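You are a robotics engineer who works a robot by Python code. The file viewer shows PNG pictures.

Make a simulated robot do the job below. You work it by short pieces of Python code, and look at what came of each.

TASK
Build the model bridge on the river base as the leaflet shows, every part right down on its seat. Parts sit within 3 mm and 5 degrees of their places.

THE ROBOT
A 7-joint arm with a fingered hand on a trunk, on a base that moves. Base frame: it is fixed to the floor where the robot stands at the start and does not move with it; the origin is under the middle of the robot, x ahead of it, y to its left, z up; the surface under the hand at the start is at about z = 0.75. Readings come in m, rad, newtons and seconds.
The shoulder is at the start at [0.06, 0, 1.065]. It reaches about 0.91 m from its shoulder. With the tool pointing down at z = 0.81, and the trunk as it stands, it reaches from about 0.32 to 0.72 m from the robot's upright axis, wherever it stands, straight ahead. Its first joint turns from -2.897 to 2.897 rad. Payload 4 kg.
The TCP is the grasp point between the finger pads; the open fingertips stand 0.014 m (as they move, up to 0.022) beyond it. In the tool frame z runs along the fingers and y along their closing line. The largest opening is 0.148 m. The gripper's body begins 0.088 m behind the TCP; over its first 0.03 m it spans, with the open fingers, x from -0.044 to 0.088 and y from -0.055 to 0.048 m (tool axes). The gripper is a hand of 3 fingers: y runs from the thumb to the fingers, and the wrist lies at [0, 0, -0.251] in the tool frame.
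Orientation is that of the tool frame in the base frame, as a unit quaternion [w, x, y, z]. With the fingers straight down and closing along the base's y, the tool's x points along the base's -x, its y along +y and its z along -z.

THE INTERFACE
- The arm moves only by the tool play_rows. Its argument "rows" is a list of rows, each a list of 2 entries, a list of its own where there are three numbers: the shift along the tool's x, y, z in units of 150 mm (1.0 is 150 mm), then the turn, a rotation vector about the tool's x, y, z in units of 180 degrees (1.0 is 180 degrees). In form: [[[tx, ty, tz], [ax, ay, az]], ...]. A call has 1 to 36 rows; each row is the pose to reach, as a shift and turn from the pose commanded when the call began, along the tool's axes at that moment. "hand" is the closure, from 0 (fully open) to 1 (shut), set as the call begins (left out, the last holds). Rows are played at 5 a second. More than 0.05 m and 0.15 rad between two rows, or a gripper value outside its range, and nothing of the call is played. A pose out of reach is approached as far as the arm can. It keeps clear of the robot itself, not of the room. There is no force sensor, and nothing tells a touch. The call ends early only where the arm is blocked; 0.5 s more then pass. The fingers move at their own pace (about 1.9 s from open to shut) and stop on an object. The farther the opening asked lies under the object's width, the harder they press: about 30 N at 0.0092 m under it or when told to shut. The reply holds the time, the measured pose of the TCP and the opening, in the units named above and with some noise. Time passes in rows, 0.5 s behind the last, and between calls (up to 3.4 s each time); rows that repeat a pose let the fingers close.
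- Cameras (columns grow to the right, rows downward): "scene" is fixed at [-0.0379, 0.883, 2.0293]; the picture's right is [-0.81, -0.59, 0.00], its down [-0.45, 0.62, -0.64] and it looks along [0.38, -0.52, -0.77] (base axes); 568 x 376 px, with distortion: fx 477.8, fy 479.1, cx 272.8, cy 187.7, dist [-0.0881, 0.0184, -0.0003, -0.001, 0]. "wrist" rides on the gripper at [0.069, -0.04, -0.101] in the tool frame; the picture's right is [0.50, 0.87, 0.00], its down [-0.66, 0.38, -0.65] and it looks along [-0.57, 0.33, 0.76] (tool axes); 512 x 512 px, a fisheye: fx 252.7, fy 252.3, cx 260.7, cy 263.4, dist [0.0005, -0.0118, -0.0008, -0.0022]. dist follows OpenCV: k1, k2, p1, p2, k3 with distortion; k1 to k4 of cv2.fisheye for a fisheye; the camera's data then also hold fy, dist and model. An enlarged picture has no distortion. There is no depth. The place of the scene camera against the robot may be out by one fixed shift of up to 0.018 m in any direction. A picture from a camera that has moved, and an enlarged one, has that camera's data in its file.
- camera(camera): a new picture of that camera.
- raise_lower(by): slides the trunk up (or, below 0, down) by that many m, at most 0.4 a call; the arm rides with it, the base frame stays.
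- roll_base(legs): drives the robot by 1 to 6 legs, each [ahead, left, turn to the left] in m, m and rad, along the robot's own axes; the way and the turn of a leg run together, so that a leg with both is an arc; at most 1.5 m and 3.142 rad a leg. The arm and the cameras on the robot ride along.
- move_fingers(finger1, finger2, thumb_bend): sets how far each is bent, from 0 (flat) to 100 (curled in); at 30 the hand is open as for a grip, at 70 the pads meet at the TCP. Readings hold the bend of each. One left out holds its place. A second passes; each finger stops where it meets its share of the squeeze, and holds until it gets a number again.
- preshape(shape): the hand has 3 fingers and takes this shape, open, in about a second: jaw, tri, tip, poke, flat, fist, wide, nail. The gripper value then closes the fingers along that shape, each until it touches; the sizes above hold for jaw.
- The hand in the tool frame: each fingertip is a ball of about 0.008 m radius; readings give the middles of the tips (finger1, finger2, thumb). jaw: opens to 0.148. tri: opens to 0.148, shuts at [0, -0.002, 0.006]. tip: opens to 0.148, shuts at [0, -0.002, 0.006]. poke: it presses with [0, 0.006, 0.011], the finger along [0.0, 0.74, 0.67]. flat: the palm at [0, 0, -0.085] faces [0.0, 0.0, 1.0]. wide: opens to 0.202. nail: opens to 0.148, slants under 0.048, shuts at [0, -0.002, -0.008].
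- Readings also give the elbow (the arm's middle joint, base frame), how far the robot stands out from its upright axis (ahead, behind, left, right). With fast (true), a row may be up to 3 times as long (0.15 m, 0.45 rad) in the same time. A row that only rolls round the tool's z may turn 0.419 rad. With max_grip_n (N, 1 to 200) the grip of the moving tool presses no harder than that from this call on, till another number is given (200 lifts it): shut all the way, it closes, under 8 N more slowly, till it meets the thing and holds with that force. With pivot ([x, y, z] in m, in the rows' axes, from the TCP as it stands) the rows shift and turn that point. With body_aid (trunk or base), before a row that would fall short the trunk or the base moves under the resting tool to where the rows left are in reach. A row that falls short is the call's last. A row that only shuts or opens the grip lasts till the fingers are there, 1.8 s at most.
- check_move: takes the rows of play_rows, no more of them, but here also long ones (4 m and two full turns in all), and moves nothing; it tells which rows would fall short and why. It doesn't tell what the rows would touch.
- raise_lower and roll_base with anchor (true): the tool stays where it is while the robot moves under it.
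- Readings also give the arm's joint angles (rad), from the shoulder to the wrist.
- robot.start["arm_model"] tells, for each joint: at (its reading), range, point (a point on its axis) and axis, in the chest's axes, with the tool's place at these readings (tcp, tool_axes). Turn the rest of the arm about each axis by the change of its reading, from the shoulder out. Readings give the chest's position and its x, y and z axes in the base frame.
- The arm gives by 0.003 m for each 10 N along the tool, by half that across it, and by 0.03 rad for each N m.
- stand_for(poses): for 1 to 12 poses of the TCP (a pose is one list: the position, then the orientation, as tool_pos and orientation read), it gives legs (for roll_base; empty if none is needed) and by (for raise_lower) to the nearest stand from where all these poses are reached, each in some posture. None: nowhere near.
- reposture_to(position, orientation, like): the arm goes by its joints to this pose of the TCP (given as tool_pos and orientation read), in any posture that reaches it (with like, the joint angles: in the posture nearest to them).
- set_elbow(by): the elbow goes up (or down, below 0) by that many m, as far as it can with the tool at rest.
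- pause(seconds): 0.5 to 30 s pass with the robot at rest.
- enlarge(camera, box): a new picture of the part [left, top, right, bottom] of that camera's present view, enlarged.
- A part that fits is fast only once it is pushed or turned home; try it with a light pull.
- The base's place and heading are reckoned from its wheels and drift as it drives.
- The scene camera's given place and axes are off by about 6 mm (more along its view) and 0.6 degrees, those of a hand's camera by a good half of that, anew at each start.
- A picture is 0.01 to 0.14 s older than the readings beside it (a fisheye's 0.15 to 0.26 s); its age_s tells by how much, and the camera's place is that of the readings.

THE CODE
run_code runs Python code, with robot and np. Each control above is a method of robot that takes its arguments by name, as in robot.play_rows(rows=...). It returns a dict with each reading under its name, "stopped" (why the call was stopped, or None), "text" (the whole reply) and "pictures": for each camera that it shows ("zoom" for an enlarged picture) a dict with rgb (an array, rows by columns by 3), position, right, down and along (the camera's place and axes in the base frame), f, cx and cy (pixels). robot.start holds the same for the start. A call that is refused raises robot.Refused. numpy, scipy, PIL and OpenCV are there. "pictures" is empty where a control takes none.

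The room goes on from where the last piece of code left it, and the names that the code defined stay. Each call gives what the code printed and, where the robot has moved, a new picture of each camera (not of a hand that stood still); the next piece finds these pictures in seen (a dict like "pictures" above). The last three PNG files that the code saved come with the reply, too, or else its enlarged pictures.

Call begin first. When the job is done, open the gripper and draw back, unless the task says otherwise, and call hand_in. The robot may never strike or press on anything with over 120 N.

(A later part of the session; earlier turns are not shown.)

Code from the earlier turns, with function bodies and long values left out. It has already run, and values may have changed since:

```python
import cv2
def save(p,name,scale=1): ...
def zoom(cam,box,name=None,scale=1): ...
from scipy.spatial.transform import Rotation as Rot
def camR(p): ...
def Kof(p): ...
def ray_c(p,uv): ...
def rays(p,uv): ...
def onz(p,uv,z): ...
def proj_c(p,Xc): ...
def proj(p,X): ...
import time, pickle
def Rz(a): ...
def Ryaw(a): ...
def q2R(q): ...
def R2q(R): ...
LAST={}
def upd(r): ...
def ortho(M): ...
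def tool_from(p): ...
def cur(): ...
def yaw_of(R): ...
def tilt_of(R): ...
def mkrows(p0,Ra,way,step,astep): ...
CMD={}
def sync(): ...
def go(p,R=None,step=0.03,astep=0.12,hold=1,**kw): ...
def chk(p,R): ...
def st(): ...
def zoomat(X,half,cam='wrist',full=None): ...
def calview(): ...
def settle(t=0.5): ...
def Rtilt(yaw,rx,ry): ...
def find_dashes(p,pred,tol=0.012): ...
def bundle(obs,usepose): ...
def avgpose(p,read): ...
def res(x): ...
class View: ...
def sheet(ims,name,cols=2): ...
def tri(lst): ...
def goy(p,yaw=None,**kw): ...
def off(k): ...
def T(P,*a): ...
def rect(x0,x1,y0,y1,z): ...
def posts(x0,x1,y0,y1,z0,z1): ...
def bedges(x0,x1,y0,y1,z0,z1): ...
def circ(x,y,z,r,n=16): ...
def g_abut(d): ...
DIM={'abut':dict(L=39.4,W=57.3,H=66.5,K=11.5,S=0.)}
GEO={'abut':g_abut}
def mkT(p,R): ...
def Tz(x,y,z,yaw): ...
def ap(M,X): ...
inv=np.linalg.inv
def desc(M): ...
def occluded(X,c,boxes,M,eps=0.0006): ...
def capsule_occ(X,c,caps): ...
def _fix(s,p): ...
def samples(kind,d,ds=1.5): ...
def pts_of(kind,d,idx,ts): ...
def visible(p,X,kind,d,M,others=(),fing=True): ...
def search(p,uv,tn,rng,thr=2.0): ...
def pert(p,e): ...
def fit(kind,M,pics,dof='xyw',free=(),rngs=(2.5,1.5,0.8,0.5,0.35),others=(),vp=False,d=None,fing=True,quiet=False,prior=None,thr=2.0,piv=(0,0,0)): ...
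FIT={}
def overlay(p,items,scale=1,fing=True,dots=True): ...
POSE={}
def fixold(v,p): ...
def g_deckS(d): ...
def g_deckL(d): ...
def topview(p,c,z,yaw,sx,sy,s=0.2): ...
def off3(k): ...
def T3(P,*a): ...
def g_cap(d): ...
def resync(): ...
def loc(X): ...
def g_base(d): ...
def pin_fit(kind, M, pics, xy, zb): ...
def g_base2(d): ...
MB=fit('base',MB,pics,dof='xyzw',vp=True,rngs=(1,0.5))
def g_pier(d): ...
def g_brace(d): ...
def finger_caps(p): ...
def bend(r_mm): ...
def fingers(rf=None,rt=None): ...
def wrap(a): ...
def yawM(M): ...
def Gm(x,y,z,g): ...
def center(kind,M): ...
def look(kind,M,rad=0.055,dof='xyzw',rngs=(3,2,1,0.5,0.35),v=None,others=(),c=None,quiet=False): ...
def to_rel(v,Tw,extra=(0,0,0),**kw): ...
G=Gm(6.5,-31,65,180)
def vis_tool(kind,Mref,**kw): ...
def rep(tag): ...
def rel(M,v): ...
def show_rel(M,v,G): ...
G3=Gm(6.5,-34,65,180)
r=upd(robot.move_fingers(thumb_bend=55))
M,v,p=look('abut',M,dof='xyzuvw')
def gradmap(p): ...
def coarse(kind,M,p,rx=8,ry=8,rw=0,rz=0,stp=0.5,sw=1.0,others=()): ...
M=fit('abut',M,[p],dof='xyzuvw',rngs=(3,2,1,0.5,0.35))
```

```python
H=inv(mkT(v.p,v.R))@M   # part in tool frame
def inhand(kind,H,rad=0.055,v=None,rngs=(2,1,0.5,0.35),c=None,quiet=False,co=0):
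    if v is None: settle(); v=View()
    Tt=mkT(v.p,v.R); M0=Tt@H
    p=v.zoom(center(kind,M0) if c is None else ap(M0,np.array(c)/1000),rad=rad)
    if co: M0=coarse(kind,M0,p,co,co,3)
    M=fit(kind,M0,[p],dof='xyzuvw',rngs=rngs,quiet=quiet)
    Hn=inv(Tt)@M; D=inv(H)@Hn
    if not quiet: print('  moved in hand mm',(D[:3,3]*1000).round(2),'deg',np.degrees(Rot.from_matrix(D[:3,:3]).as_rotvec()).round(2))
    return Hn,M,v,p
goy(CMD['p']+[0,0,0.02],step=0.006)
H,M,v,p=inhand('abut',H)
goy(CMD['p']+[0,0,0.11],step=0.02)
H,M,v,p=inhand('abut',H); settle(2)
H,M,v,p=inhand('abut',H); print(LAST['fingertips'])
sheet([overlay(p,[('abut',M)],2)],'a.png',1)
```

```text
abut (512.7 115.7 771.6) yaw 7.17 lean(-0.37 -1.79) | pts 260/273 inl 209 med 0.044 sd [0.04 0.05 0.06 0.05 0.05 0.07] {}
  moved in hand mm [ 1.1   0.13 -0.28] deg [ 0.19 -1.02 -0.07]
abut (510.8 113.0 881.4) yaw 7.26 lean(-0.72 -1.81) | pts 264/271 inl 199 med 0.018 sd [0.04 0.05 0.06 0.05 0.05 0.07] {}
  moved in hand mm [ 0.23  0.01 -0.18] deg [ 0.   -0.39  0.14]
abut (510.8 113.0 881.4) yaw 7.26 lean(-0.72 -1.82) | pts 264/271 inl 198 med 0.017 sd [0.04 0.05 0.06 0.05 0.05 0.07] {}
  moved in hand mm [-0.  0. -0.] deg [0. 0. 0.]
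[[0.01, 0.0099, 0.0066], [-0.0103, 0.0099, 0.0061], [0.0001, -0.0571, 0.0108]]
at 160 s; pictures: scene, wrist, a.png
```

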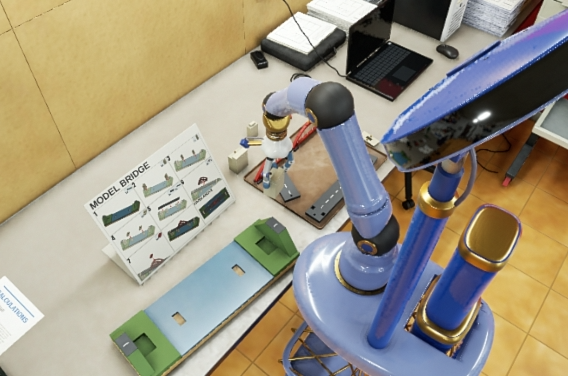

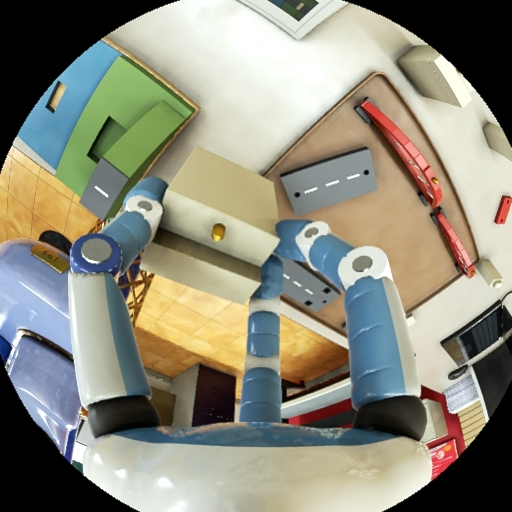

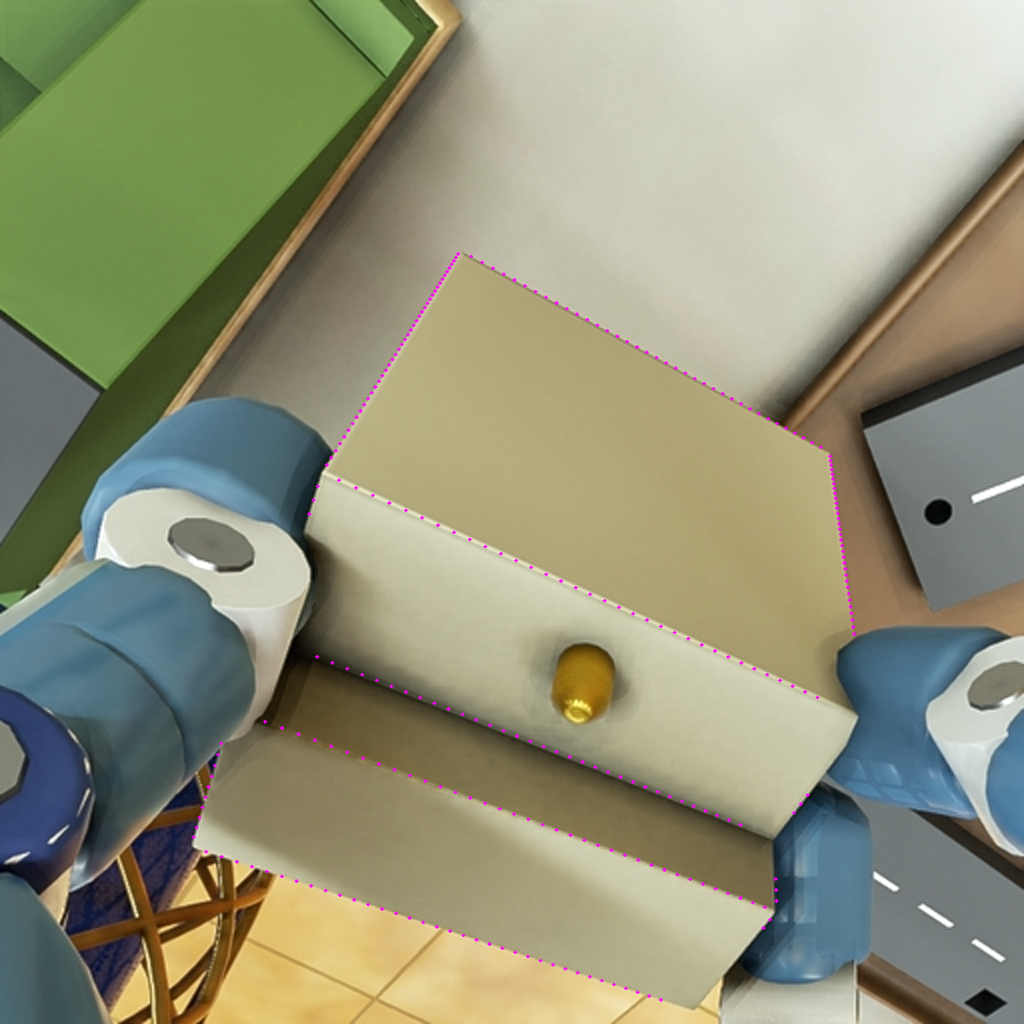

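```python
def goT(Tw,**kw):
    y=yaw_of(Tw[:3,:3]); dy=wrap(y-CMD['yaw'])
    r=go(Tw[:3,3],Tw[:3,:3],**kw); CMD['yaw']+=dy; return r
def Tl(x,y,z,yaw=0): return Tz(x/1000,y/1000,z/1000,yaw)
SEAT={'abutR':Tl(-225.5,0,30,0),'abutL':Tl(225.5,0,30,180),'pierR':Tl(-110,0,20),'pierL':Tl(110,0,20),'capR':Tl(-110,0,83),'capL':Tl(110,0,83)}
def err_in(Mt,M):
    D=inv(Mt)@M; return D[:3,3]*1000,np.degrees(Rot.from_matrix(D[:3,:3]).as_rotvec())
def corr(M,Mt,gain=1.0,rot=True,**kw):
    """step the command so the held part goes from M to Mt"""
    dR=Rot.from_matrix(Mt[:3,:3]@M[:3,:3].T).as_rotvec()*(gain if rot else 0); dR=Rot.from_rotvec(dR).as_matrix()
    o=M[:3,3]; dp=(Mt[:3,3]-o)*gain
    pn=o+dp+dR@(CMD['p']-o)
    return goT(mkT(pn,dR@CMD['R']),**kw)
def base_look(v,spots,others,rngs=(2,1,0.5,0.35),dof='xyzw',quiet=False):
    global MB
    pics=[v.zoom(ap(MB,np.array(s[:3])/1000),rad=s[3]/1000) for s in spots]
    MB=fit('base',MB,pics,dof=dof,rngs=rngs,others=others,piv=spots[0][:3],quiet=quiet)
    return pics
Mt=MB@SEAT['abutR']
Tw=Mt@Tl(25,0,100)@inv(H); print(Tw[:3,3])
goT(Tw)
goT(Mt@Tl(25,0,25)@inv(H),step=0.015)
H,M,v,p=inhand('abut',H)
pics=base_look(v,[(-200,0,40,70)],[('abut',M)],rngs=(3,2,1,0.5,0.35))
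Mt=MB@SEAT['abutR']; print(err_in(Mt,M))
sheet([overlay(pics[0],[('abut',M),('base',MB)],2)],'a.png',1)
```

```text
[0.4742 0.2677 0.9472]
abut (448.7 265.2 804.4) yaw 79.84 lean(-0.09 -0.57) | pts 268/271 inl 221 med 0.023 sd [0.04 0.04 0.05 0.03 0.05 0.06] {}
  moved in hand mm [ 0.18  0.05 -0.23] deg [-0.02 -0.39 -0.03]
base (484.5 463.5 750.4) yaw 79.84 lean(0.00 0.00) | pts 191/196 inl 173 med 0.058 sd [0.04 0.02 0.08 0.02] {}
(array([23.9771,  0.3258, 23.9312]), array([ 0.0135, -0.5763, -0.0083]))
at 165 s; pictures: scene, wrist, a.png
```

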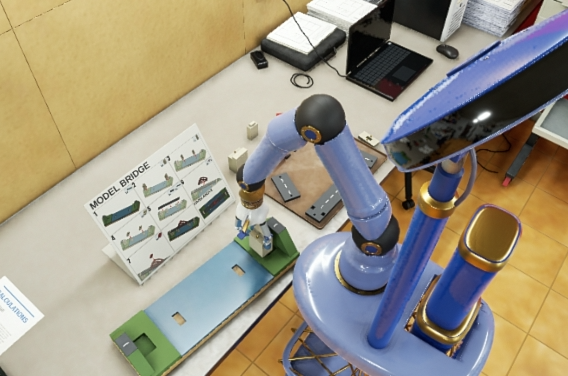

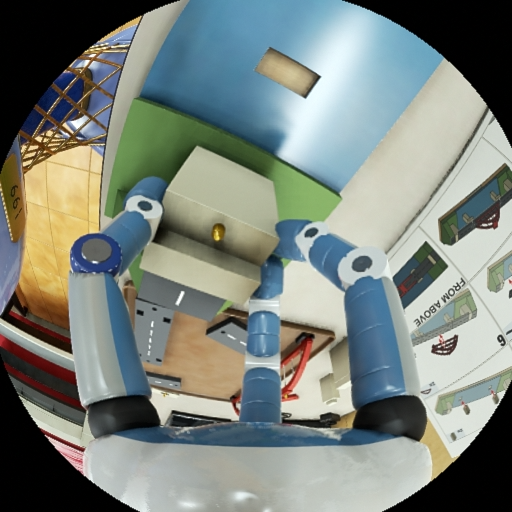

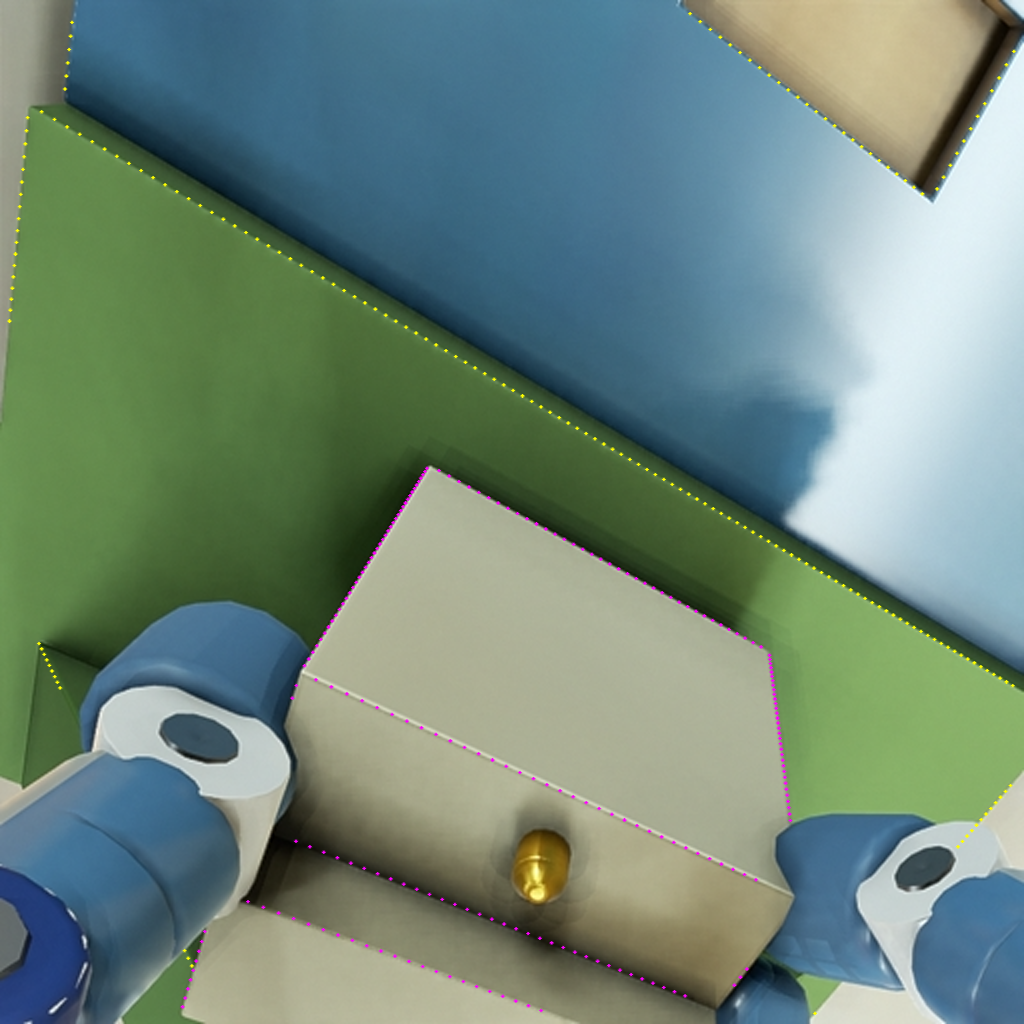

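```python
def measure(kind,seat,spots,rad=0.05,others=(),quiet=True,rngs=(2,1,0.5,0.35),c=None):
    global H,M,v,p,pics,Mt
    H0=H
    H,M,v,p=inhand(kind,H,rad=rad,quiet=True,rngs=rngs,c=c); f1=(FIT['inl'],FIT['nvis'])
    pics=base_look(v,spots,[(kind,M)]+list(others),quiet=True); f2=(FIT['inl'],FIT['nvis'])
    Mt=MB@SEAT[seat]; e,r=err_in(Mt,M); D=inv(H0)@H
    print('err mm',e.round(2),'deg',r.round(2),'| slip',(D[:3,3]*1000).round(2),np.degrees(Rot.from_matrix(D[:3,:3]).as_rotvec()).round(2),'| fits',f1,f2,'| base',(MB[:3,3]*1000).round(1),'%.2f'%yawM(MB),'| lag',((v.p-CMD['p'])*1000).round(1))
    return e,r
sp=[(-195,0,40,55),(-120,0,30,50)]
corr(M,Mt@Tl(5,0,18),step=0.008); measure('abut','abutR',sp)
corr(M,Mt@Tl(1.0,0,15),step=0.004); measure('abut','abutR',sp)
sheet([overlay(pics[0],[('abut',M),('base',MB)],2)],'a.png',1)
zoom('scene',[235,205,305,275],'b.png',2)
```

```text
err mm [ 3.76  0.18 18.33] deg [-0.1   0.13  0.1 ] | slip [-0.   -0.05  0.04] [-0.03  0.01  0.03] | fits (218, 263) (350, 439) | base [485.1 463.1 750.7] 79.78 | lag [-1.  -2.6 -0.2]
err mm [ 1.37 -0.82 15.94] deg [-0.12  0.13  0.09] | slip [0.03 0.   0.  ] [ 0.   -0.02 -0.01] | fits (218, 263) (393, 510) | base [485.4 462.7 750.7] 79.80 | lag [ 0.1 -2.5  0.7]
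at 168 s; pictures: scene, wrist, a.png, b.png
```

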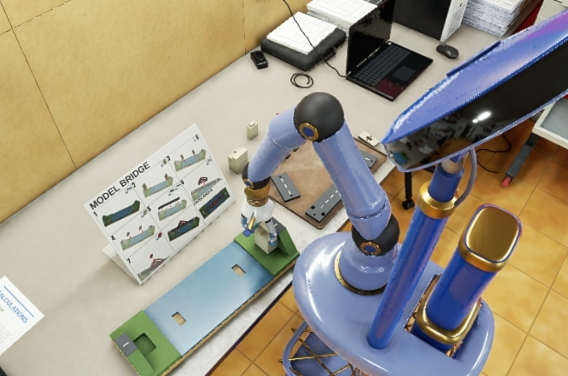

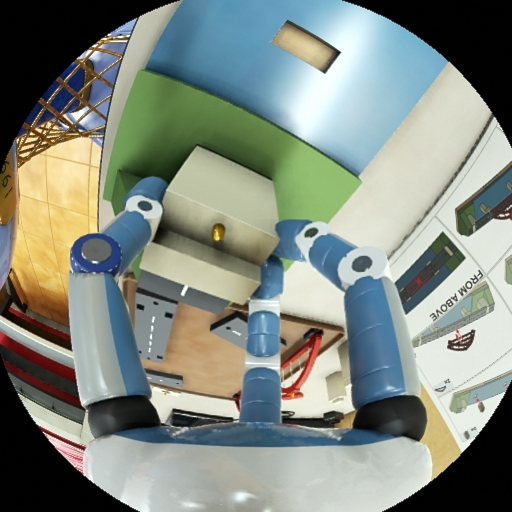

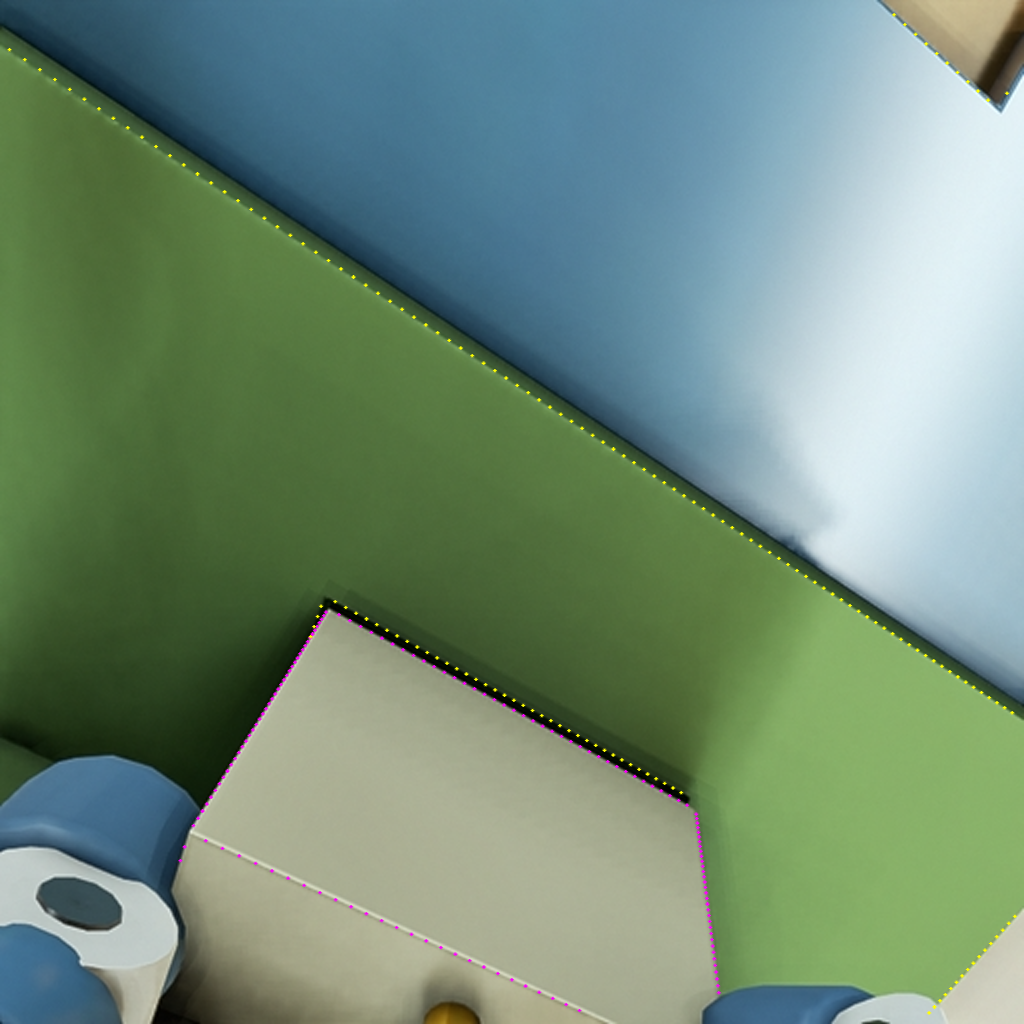

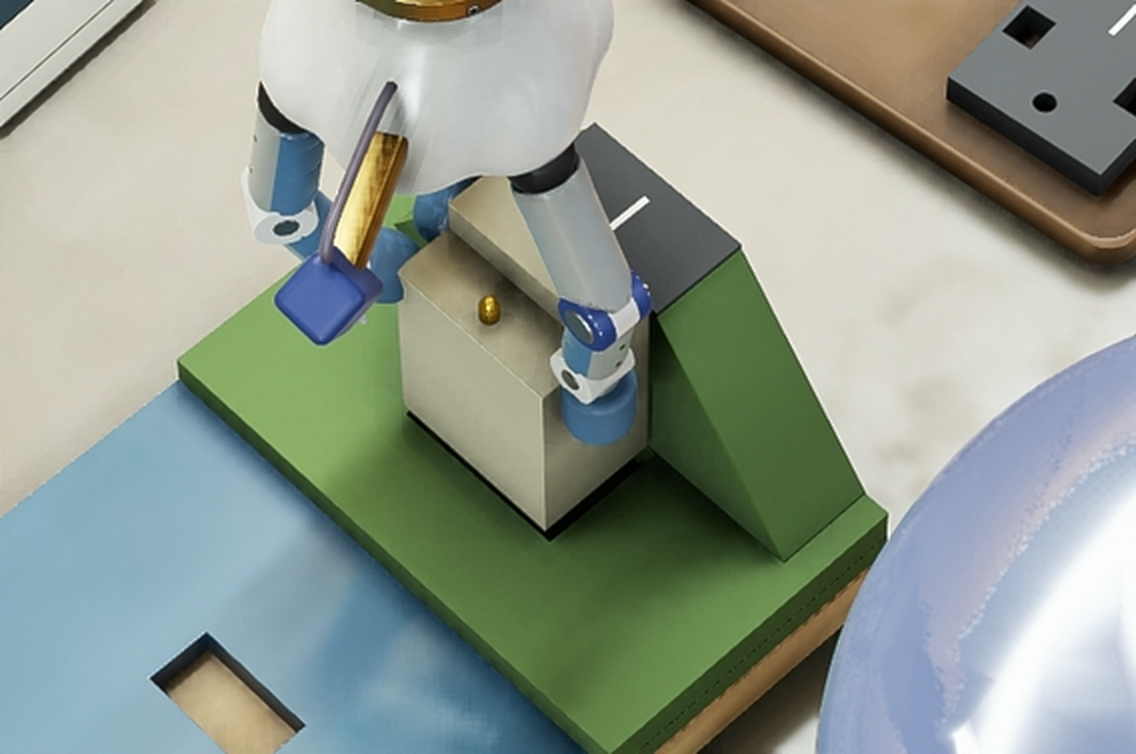

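```python
def align(kind,seat,sp,z,tol=0.35,n=5,xy=(0,0),**kw):
    for i in range(n):
        corr(M,Mt@Tl(xy[0],xy[1],z),gain=1.0 if i==0 else 0.8,step=0.003)
        e,r=measure(kind,seat,sp,**kw)
        if abs(e[0]-xy[0])<tol and abs(e[1]-xy[1])<tol and abs(r[2])<0.3: break
    return e,r
align('abut','abutR',sp,12.0)
sheet([overlay(pics[0],[('abut',M),('base',MB)],2)],'a.png',1)
```

```text
err mm [-0.02  0.42 12.1 ] deg [-0.13  0.12  0.11] | slip [-0.01 -0.01  0.  ] [-0.01  0.01  0.01] | fits (218, 263) (371, 491) | base [485.3 463.9 751.4] 79.79 | lag [-0.6 -1.1  1.5]
err mm [-1.14  0.89 11.7 ] deg [ 0.12  0.06 -0.37] | slip [-0.19 -0.04  0.01] [-0.03  0.18  0.06] | fits (217, 263) (300, 498) | base [485.5 464.2 750.6] 79.82 | lag [-1.1 -2.   0.4]
err mm [ 0.61 -0.28 10.64] deg [0.15 0.47 0.08] | slip [-0.52  0.03  0.03] [ 0.01  0.46 -0.06] | fits (219, 261) (388, 495) | base [484.4 463.7 750.8] 79.86 | lag [-1.2 -1.2 -0.8]
err mm [ 0.53  0.94 13.22] deg [ 0.15 -0.16  0.05] | slip [ 0.72  0.02 -0.03] [ 0.02 -0.65 -0.02] | fits (215, 264) (377, 498) | base [485.  463.6 750.2] 79.85 | lag [-1.5 -0.9 -0.1]
err mm [ 0.55  0.59 11.14] deg [ 0.16 -0.19  0.08] | slip [-0.03 -0.01  0.  ] [-0.01  0.02  0.02] | fits (215, 263) (332, 492) | base [484.8 464.1 751. ] 79.89 | lag [-1.8 -0.2 -0.4]
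at 173 s; pictures: scene, wrist, a.png
```

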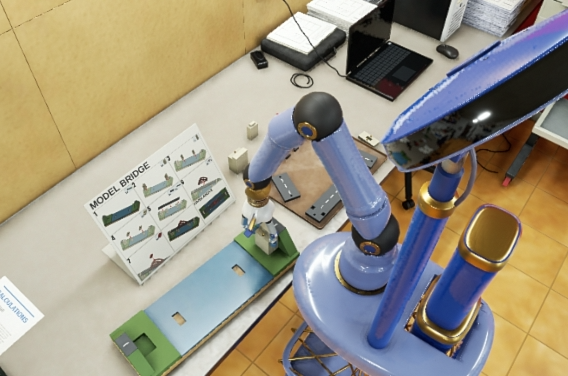

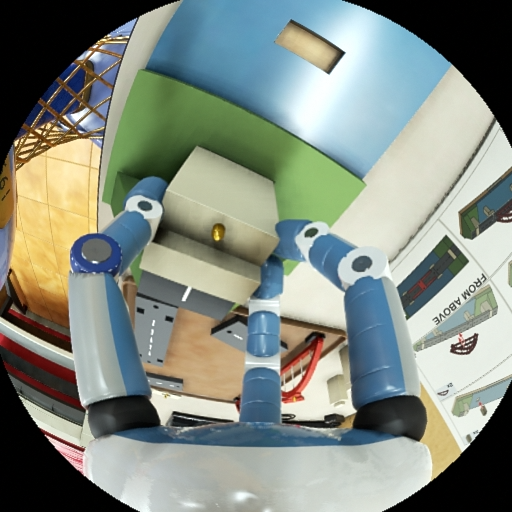

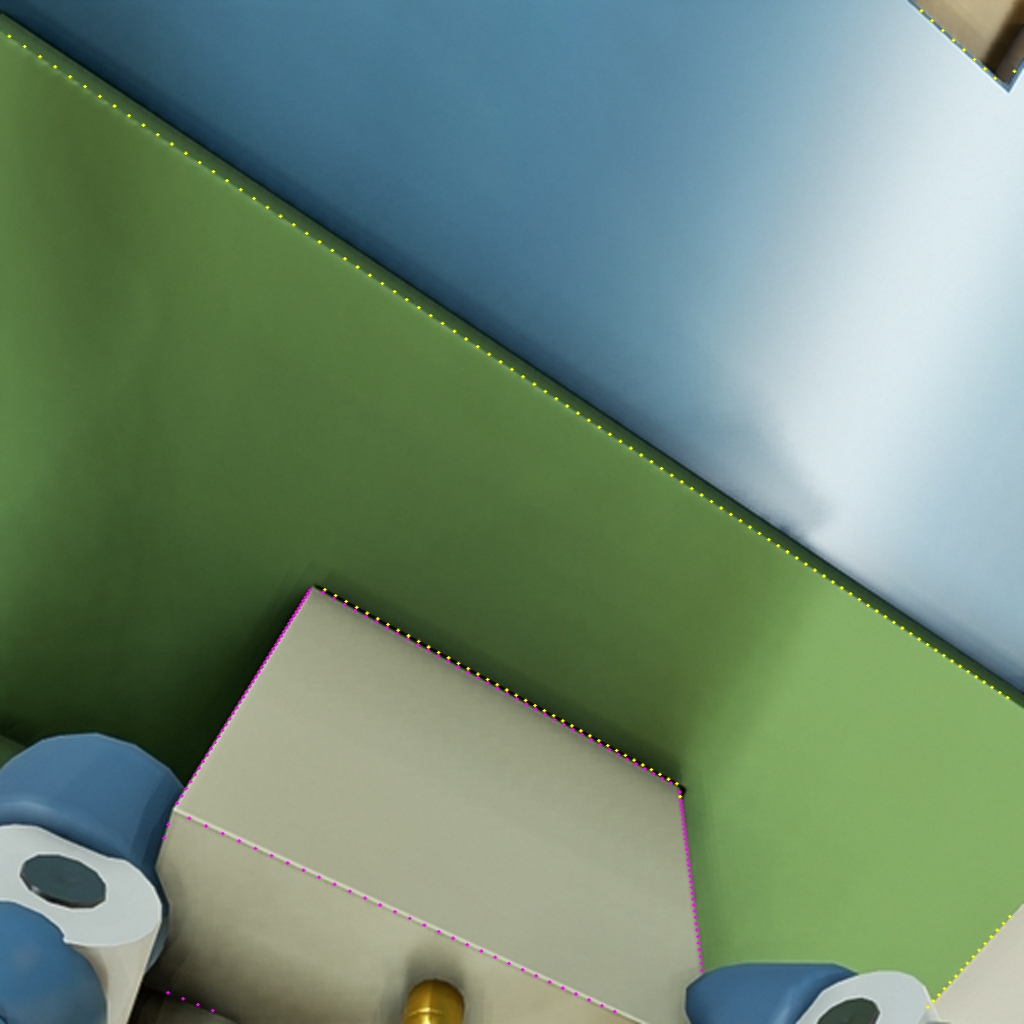

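```python
corr(M,Mt@Tl(0,0,8.5),rot=False,step=0.001); e,r=measure('abut','abutR',sp)
sheet([overlay(pics[0],[('abut',M),('base',MB)],2)],'a.png',1)
```

```text
err mm [-1.38 -0.51 10.34] deg [ 0.34 -0.31  0.08] | slip [-0.24  0.6   0.02] [ 0.4   0.21 -0.01] | fits (217, 262) (297, 506) | base [485.8 464.4 750.9] 79.71 | lag [-0.9 -1.4  1.5]
at 174 s; pictures: scene, wrist, a.png
```

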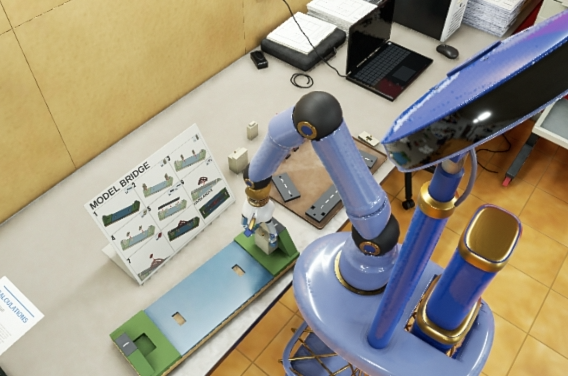

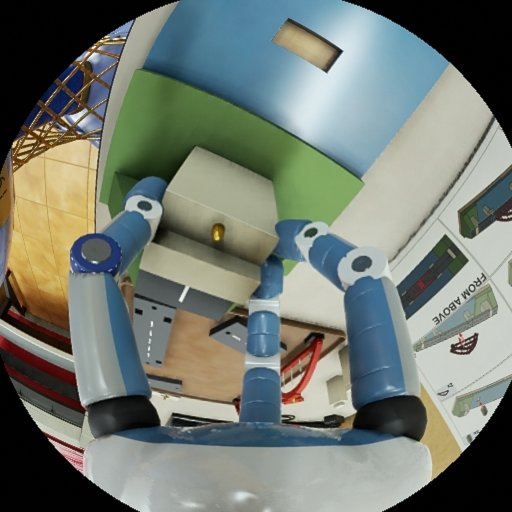

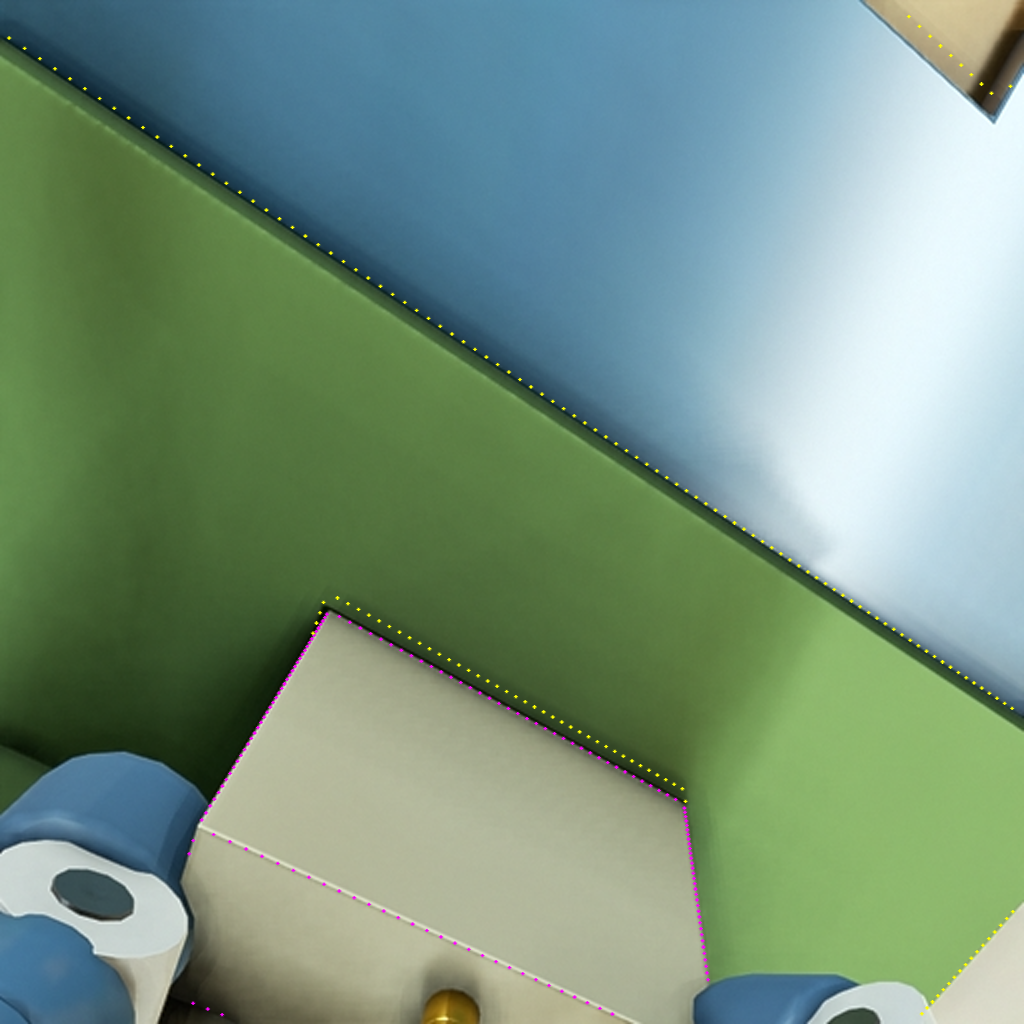

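```python
def g_base3(d):
    E,B,_=g_base2(d); w=d['W']/2
    for s in(-1,1): E+=[((s*(d['BX']-0.05),-w,d['HR']+0.05),(s*(d['BX']-0.05),w,d['HR']+0.05))]
    return E,B,[]
GEO['base']=g_base3
def mfit(kind,M0,pics,starts,**kw):
    best=(-1,None,None)
    for s in starts:
        Mn=fit(kind,M0@Tl(*s),pics,quiet=True,**kw)
        sc=np.exp(-(FIT['r']/0.15)**2).sum()
        if sc>best[0]: best=(sc,Mn,dict(FIT))
    FIT.update(best[2]); return best[1]
ST5=[(0,0,0),(1,0,0),(-1,0,0),(0,1,0),(0,-1,0)]
def base_look(v,spots,others,rngs=(1.2,0.7,0.4,0.3),dof='xyzw',quiet=False):
    global MB
    pics=[v.zoom(ap(MB,np.array(s[:3])/1000),rad=s[3]/1000) for s in spots]
    MB=mfit('base',MB,pics,ST5,dof=dof,rngs=rngs,others=others,piv=spots[0][:3])
    if not quiet: print('base',desc(MB),FIT['inl'],FIT['nvis'])
    return pics
t0=time.time(); e,r=measure('abut','abutR',sp); print(time.time()-t0)
sheet([overlay(q,[('abut',M),('base',MB)],1) for q in pics]+[p],'a.png',2)
```

```text
err mm [ 0.35 -0.54 10.15] deg [ 0.38 -0.3   0.05] | slip [-0.01  0.04  0.  ] [ 0.03  0.01 -0.02] | fits (216, 262) (395, 685) | base [485.4 462.7 751.1] 79.73 | lag [-0.8 -1.4  1.5]
10.066107511520386
at 175 s; pictures: scene, wrist, a.png
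```

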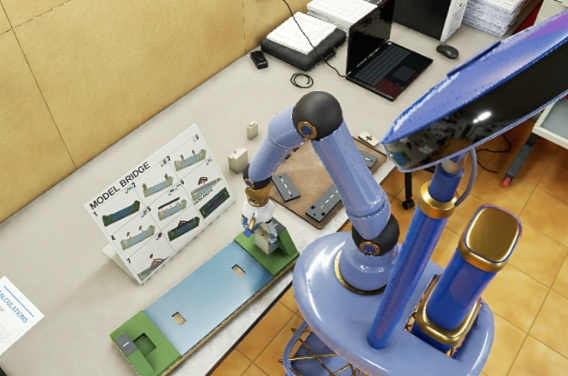

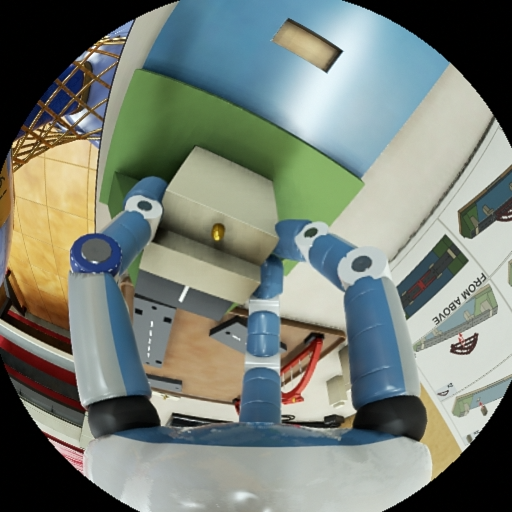

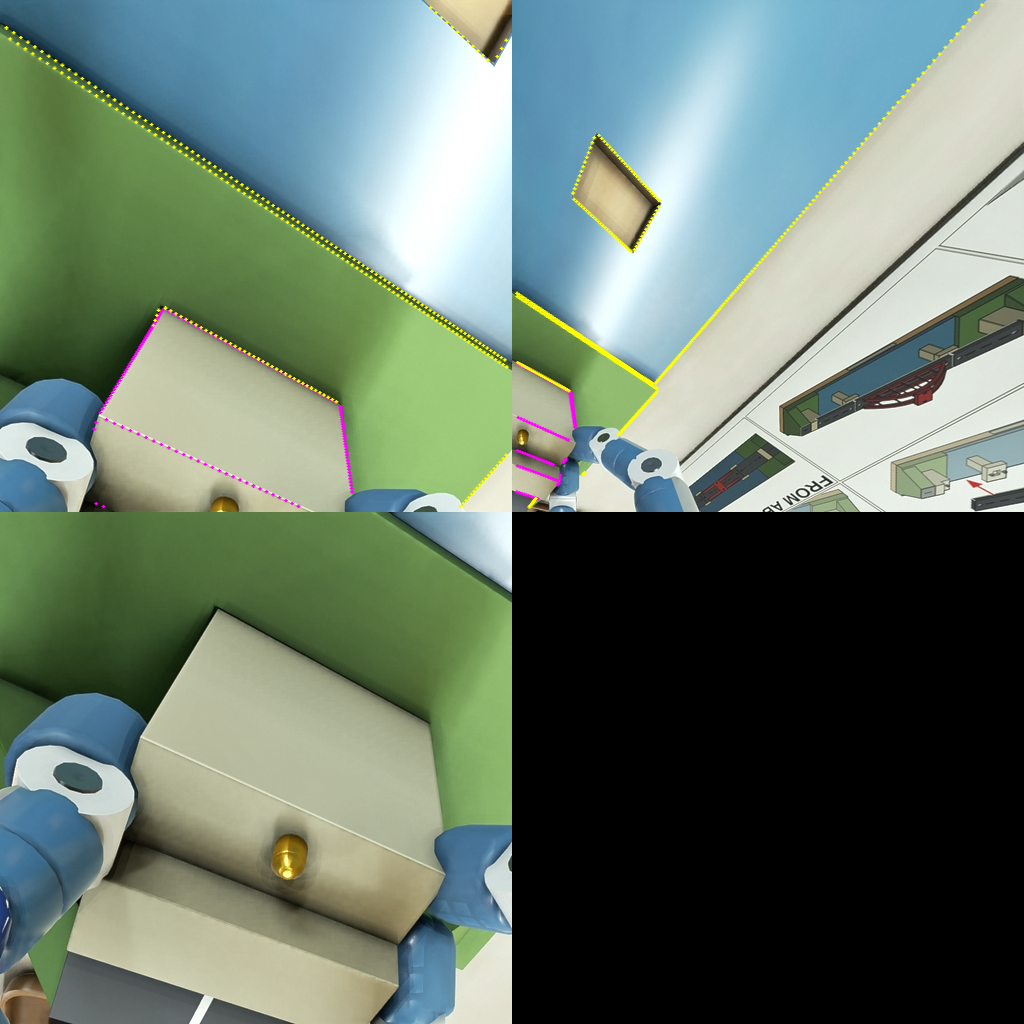

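```python
def nudge(dx,dy,dz,**kw):
    return go(CMD['p']+Mt[:3,:3]@np.array([dx,dy,dz])/1000,CMD['R'],**kw)
sp=[(-190,-25,40,38),(-190,35,40,38),(-110,0,30,22)]
nudge(-0.2,0.9,0.3,step=0.0005); e,r=measure('abut','abutR',sp)
sheet([overlay(q,[('abut',M),('base',MB)],1) for q in pics]+[p],'a.png',2)
```

```text
err mm [-0.48 -0.23  9.04] deg [-0.29 -0.31  0.34] | slip [-0.01 -0.68 -0.06] [-0.5  -0.02  0.29] | fits (211, 262) (366, 467) | base [484.9 463.4 750.7] 79.83 | lag [-1.3 -1.3 -0.2]
at 176 s; pictures: scene, wrist, a.png
```

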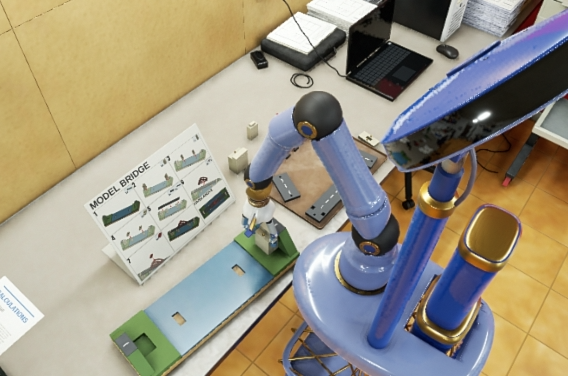

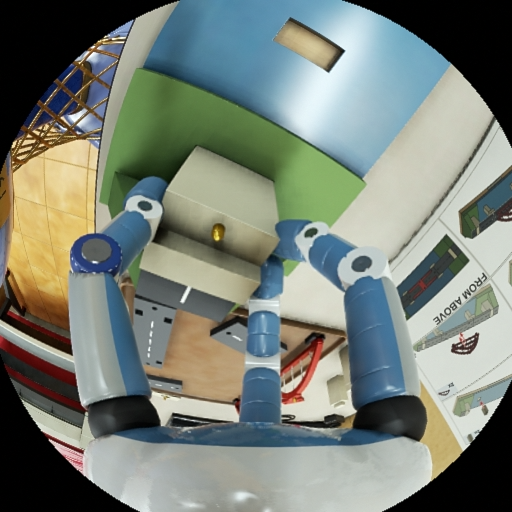

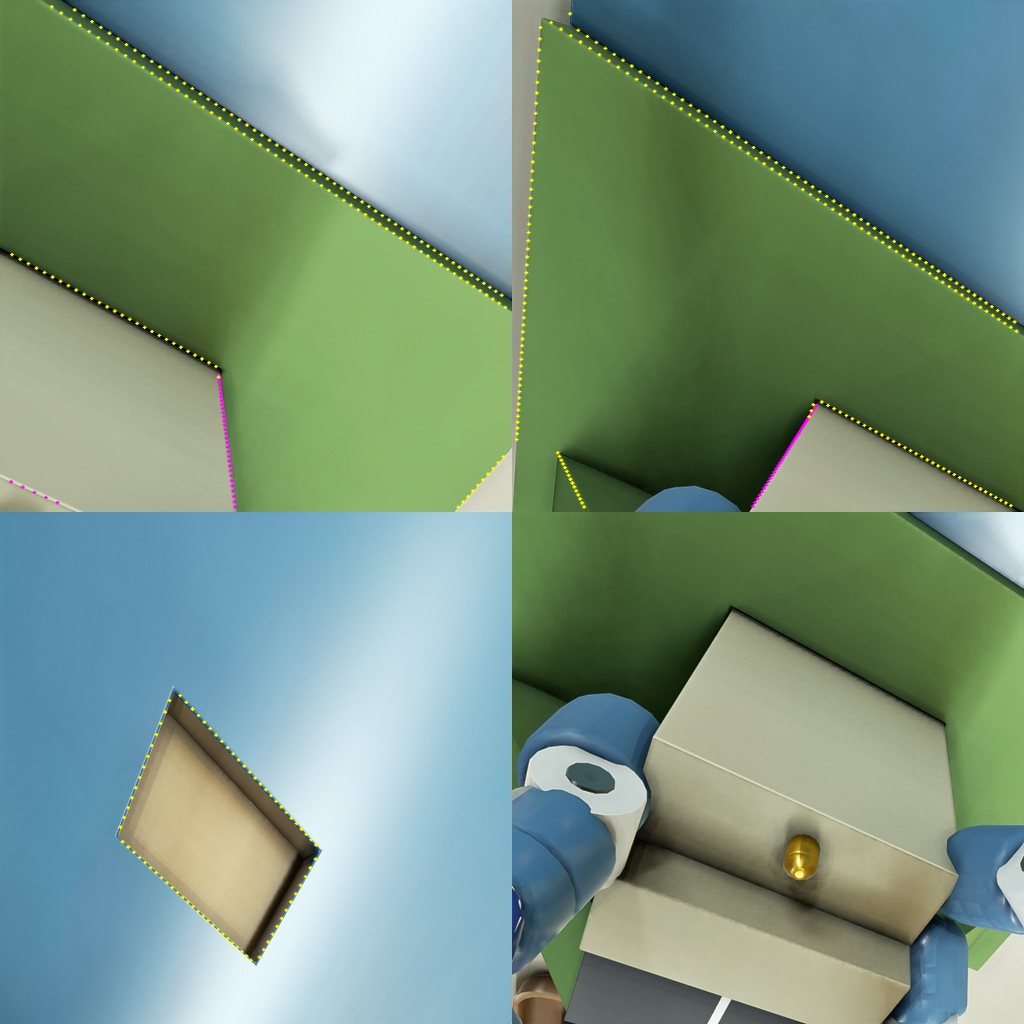

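```python
def inhand(kind,H,rad=0.055,v=None,rngs=(2,1,0.5,0.35),c=None,quiet=False,co=0,others=()):
    if v is None: settle(); v=View()
    Tt=mkT(v.p,v.R); M0=Tt@H
    if c is None: ps=[v.zoom(center(kind,M0),rad=rad)]
    else: ps=[v.zoom(ap(M0,np.array(s[:3])/1000),rad=s[3]/1000) for s in c]
    if co: M0=coarse(kind,M0,ps[0],co,co,3)
    M=fit(kind,M0,ps,dof='xyzuvw',rngs=rngs,quiet=quiet,others=others)
    Hn=inv(Tt)@M; D=inv(H)@Hn
    if not quiet: print('  moved in hand mm',(D[:3,3]*1000).round(2),'deg',np.degrees(Rot.from_matrix(D[:3,:3]).as_rotvec()).round(2))
    global PH; PH=ps
    return Hn,M,v,ps[0]
def measure(kind,seat,spots,rad=0.05,others=(),quiet=True,rngs=(2,1,0.5,0.35),c=None):
    global H,M,v,p,pics,Mt
    H0=H
    H,M,v,p=inhand(kind,H,rad=rad,quiet=True,rngs=rngs,c=c,others=[('base',MB)]+list(others)); f1=(FIT['inl'],FIT['nvis'])
    pics=base_look(v,spots,[(kind,M)]+list(others),quiet=True); f2=(FIT['inl'],FIT['nvis'])
    Mt=MB@SEAT[seat]; e,r=err_in(Mt,M); D=inv(H0)@H
    print('err mm',e.round(2),'deg',r.round(2),'| slip',(D[:3,3]*1000).round(2),np.degrees(Rot.from_matrix(D[:3,:3]).as_rotvec()).round(2),'| fits',f1,f2,'| base',(MB[:3,3]*1000).round(1),'%.2f'%yawM(MB),'| lag',((v.p-CMD['p'])*1000).round(1))
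    return e,r
nudge(0.2,0,-4.5,step=0.0015); e,r=measure('abut','abutR',sp)
if e[2]<6:
    nudge(0,0,-e[2]-0.7,step=0.0015); e,r=measure('abut','abutR',sp)
sheet([overlay(q,[('abut',M),('base',MB)],1) for q in pics[:2]+[p]]+[zoom('scene',[235,205,305,275])],'a.png',2)
```

```text
err mm [ 0.67 -1.99  4.75] deg [-0.33 -0.25  0.11] | slip [-0.03  0.04  0.04] [ 0.02  0.07 -0.24] | fits (175, 220) (321, 421) | base [484.5 464.7 751. ] 79.81 | lag [0.2 0.6 0.3]
err mm [0.38 0.28 1.22] deg [-0.29  0.06  0.12] | slip [-0.28 -0.27  0.27] [-0.11  0.27  0.01] | fits (166, 216) (544, 714) | base [484.9 463.9 750.8] 79.85 | lag [-1.6  0.3  1.7]
at 180 s; pictures: scene, wrist, a.png
```

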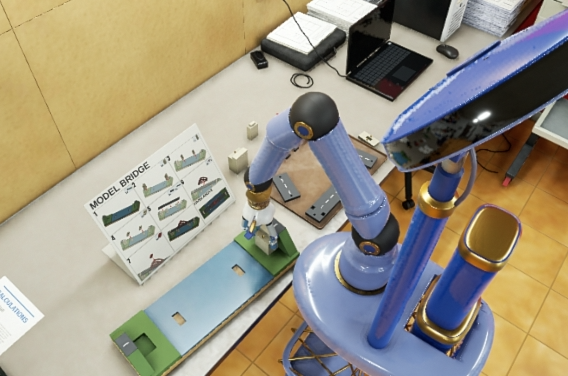

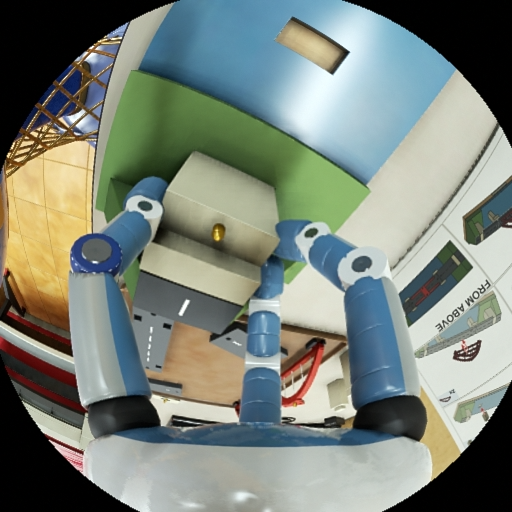

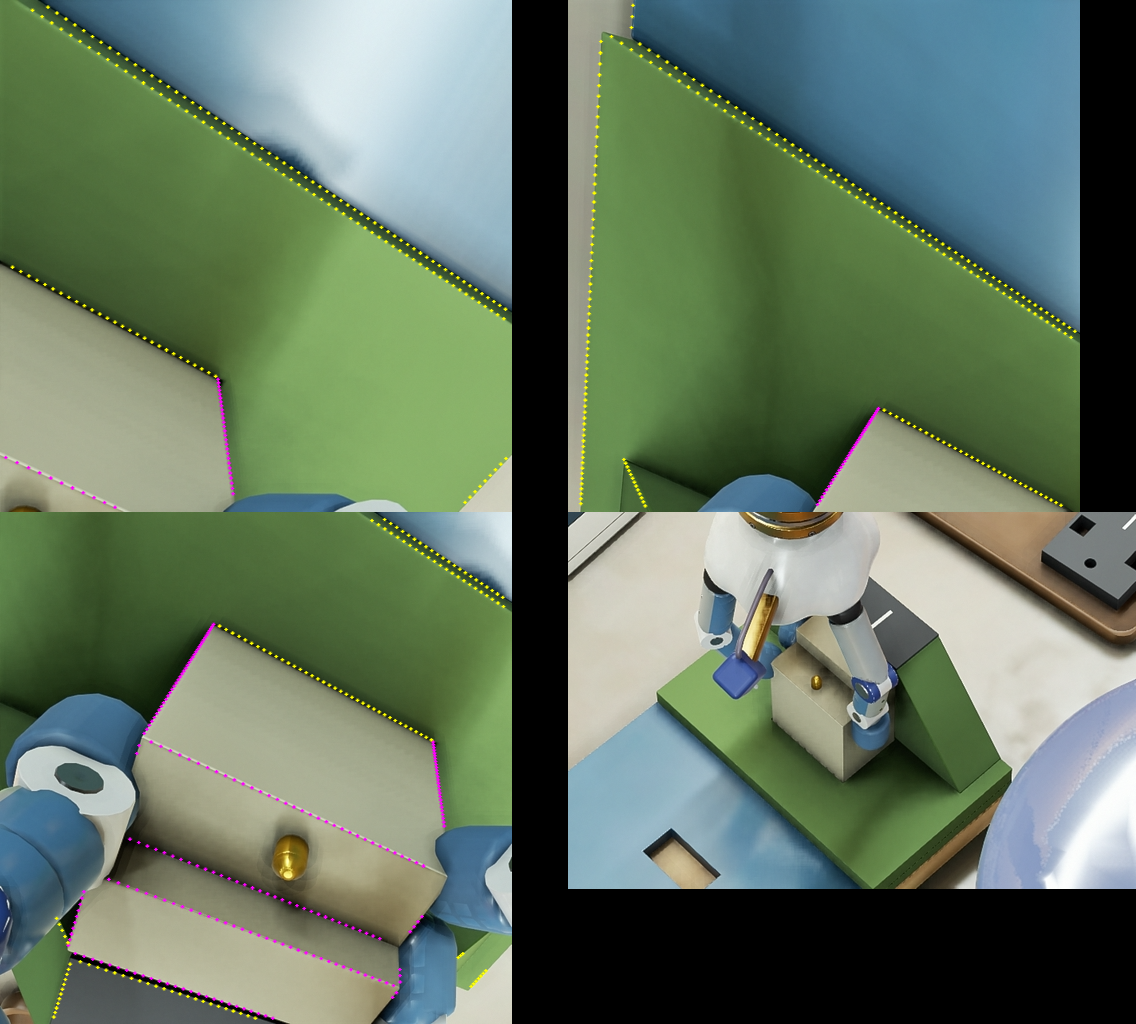

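```python
nudge(0,0,-1.2,step=0.001); e,r=measure('abut','abutR',sp)
print(LAST['fingertips'],LAST['bend'])
```

```text
err mm [0.38 0.42 0.87] deg [ 0.02 -0.05  0.11] | slip [0.06 0.21 0.36] [ 0.13 -0.02  0.01] | fits (164, 217) (524, 713) | base [484.8 463.1 750.1] 79.89 | lag [-1.3 -0.8  1.5]
[[0.0097, 0.0101, 0.0064], [-0.0103, 0.0099, 0.0061], [0.0001, -0.0571, 0.0108]] [67.0, 67.0, 52.0]
at 181 s; pictures: scene, wrist, 489_zoom.png, 490_zoom.png, 491_zoom.png
```

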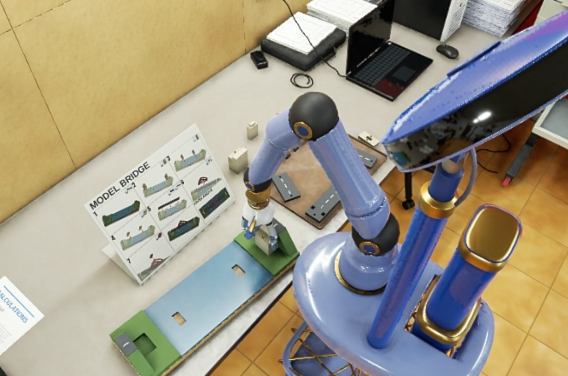

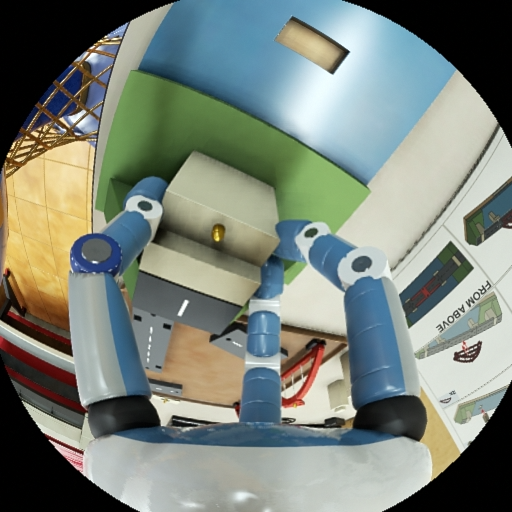

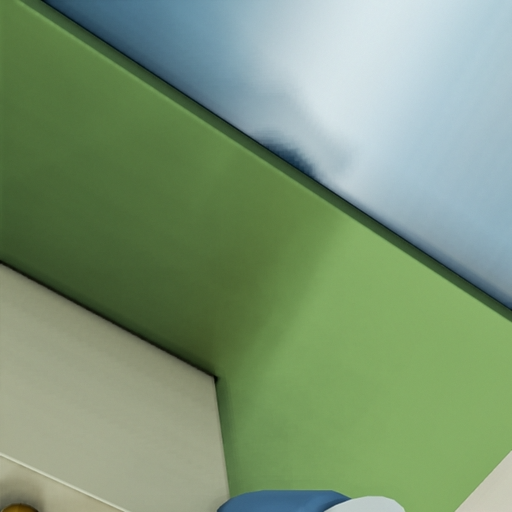

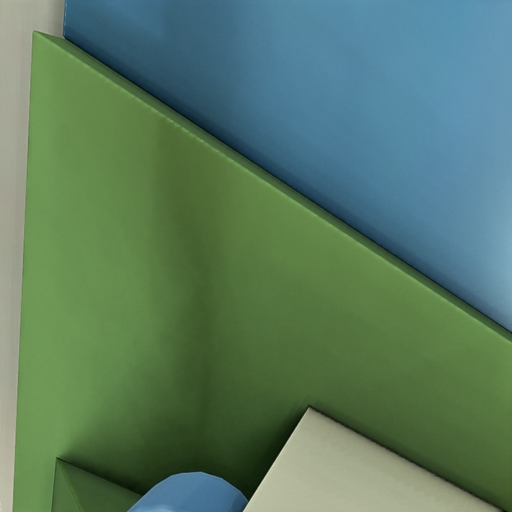

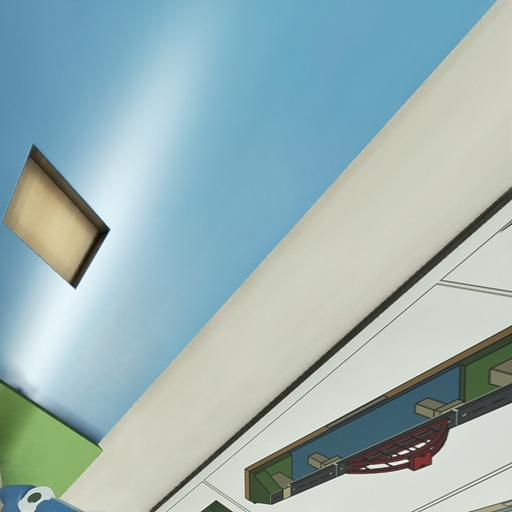

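```python
nudge(0,0,0.8)
r=upd(robot.move_fingers(thumb_bend=49)); print(r['fingertips'],r['bend'])
e,r=measure('abut','abutR',sp,rngs=(3,2,1,0.5,0.35)); print(LAST['fingertips'],LAST['bend'])
sheet([overlay(q,[('abut',M),('base',MB)],1) for q in pics[:2]+[p]]+[zoom('scene',[235,205,305,275])],'a.png',2)
```

```text
[[0.0083, 0.0055, 0.0062], [-0.0076, 0.0064, 0.0045], [0.0002, -0.064, 0.0078]] [69.0, 69.0, 45.0]
err mm [0.35 0.72 2.15] deg [-1.52 -0.2  -1.08] | slip [0.13 1.98 1.75] [-1.31 -0.14 -1.2 ] | fits (109, 225) (371, 462) | base [484.9 463.5 750.8] 79.90 | lag [ 0.2 -0.7  1. ]
[[0.0083, 0.0055, 0.0062], [-0.0076, 0.0064, 0.0045], [0.0002, -0.064, 0.0078]] [69.0, 69.0, 45.0]
at 183 s; pictures: scene, wrist, a.png
```

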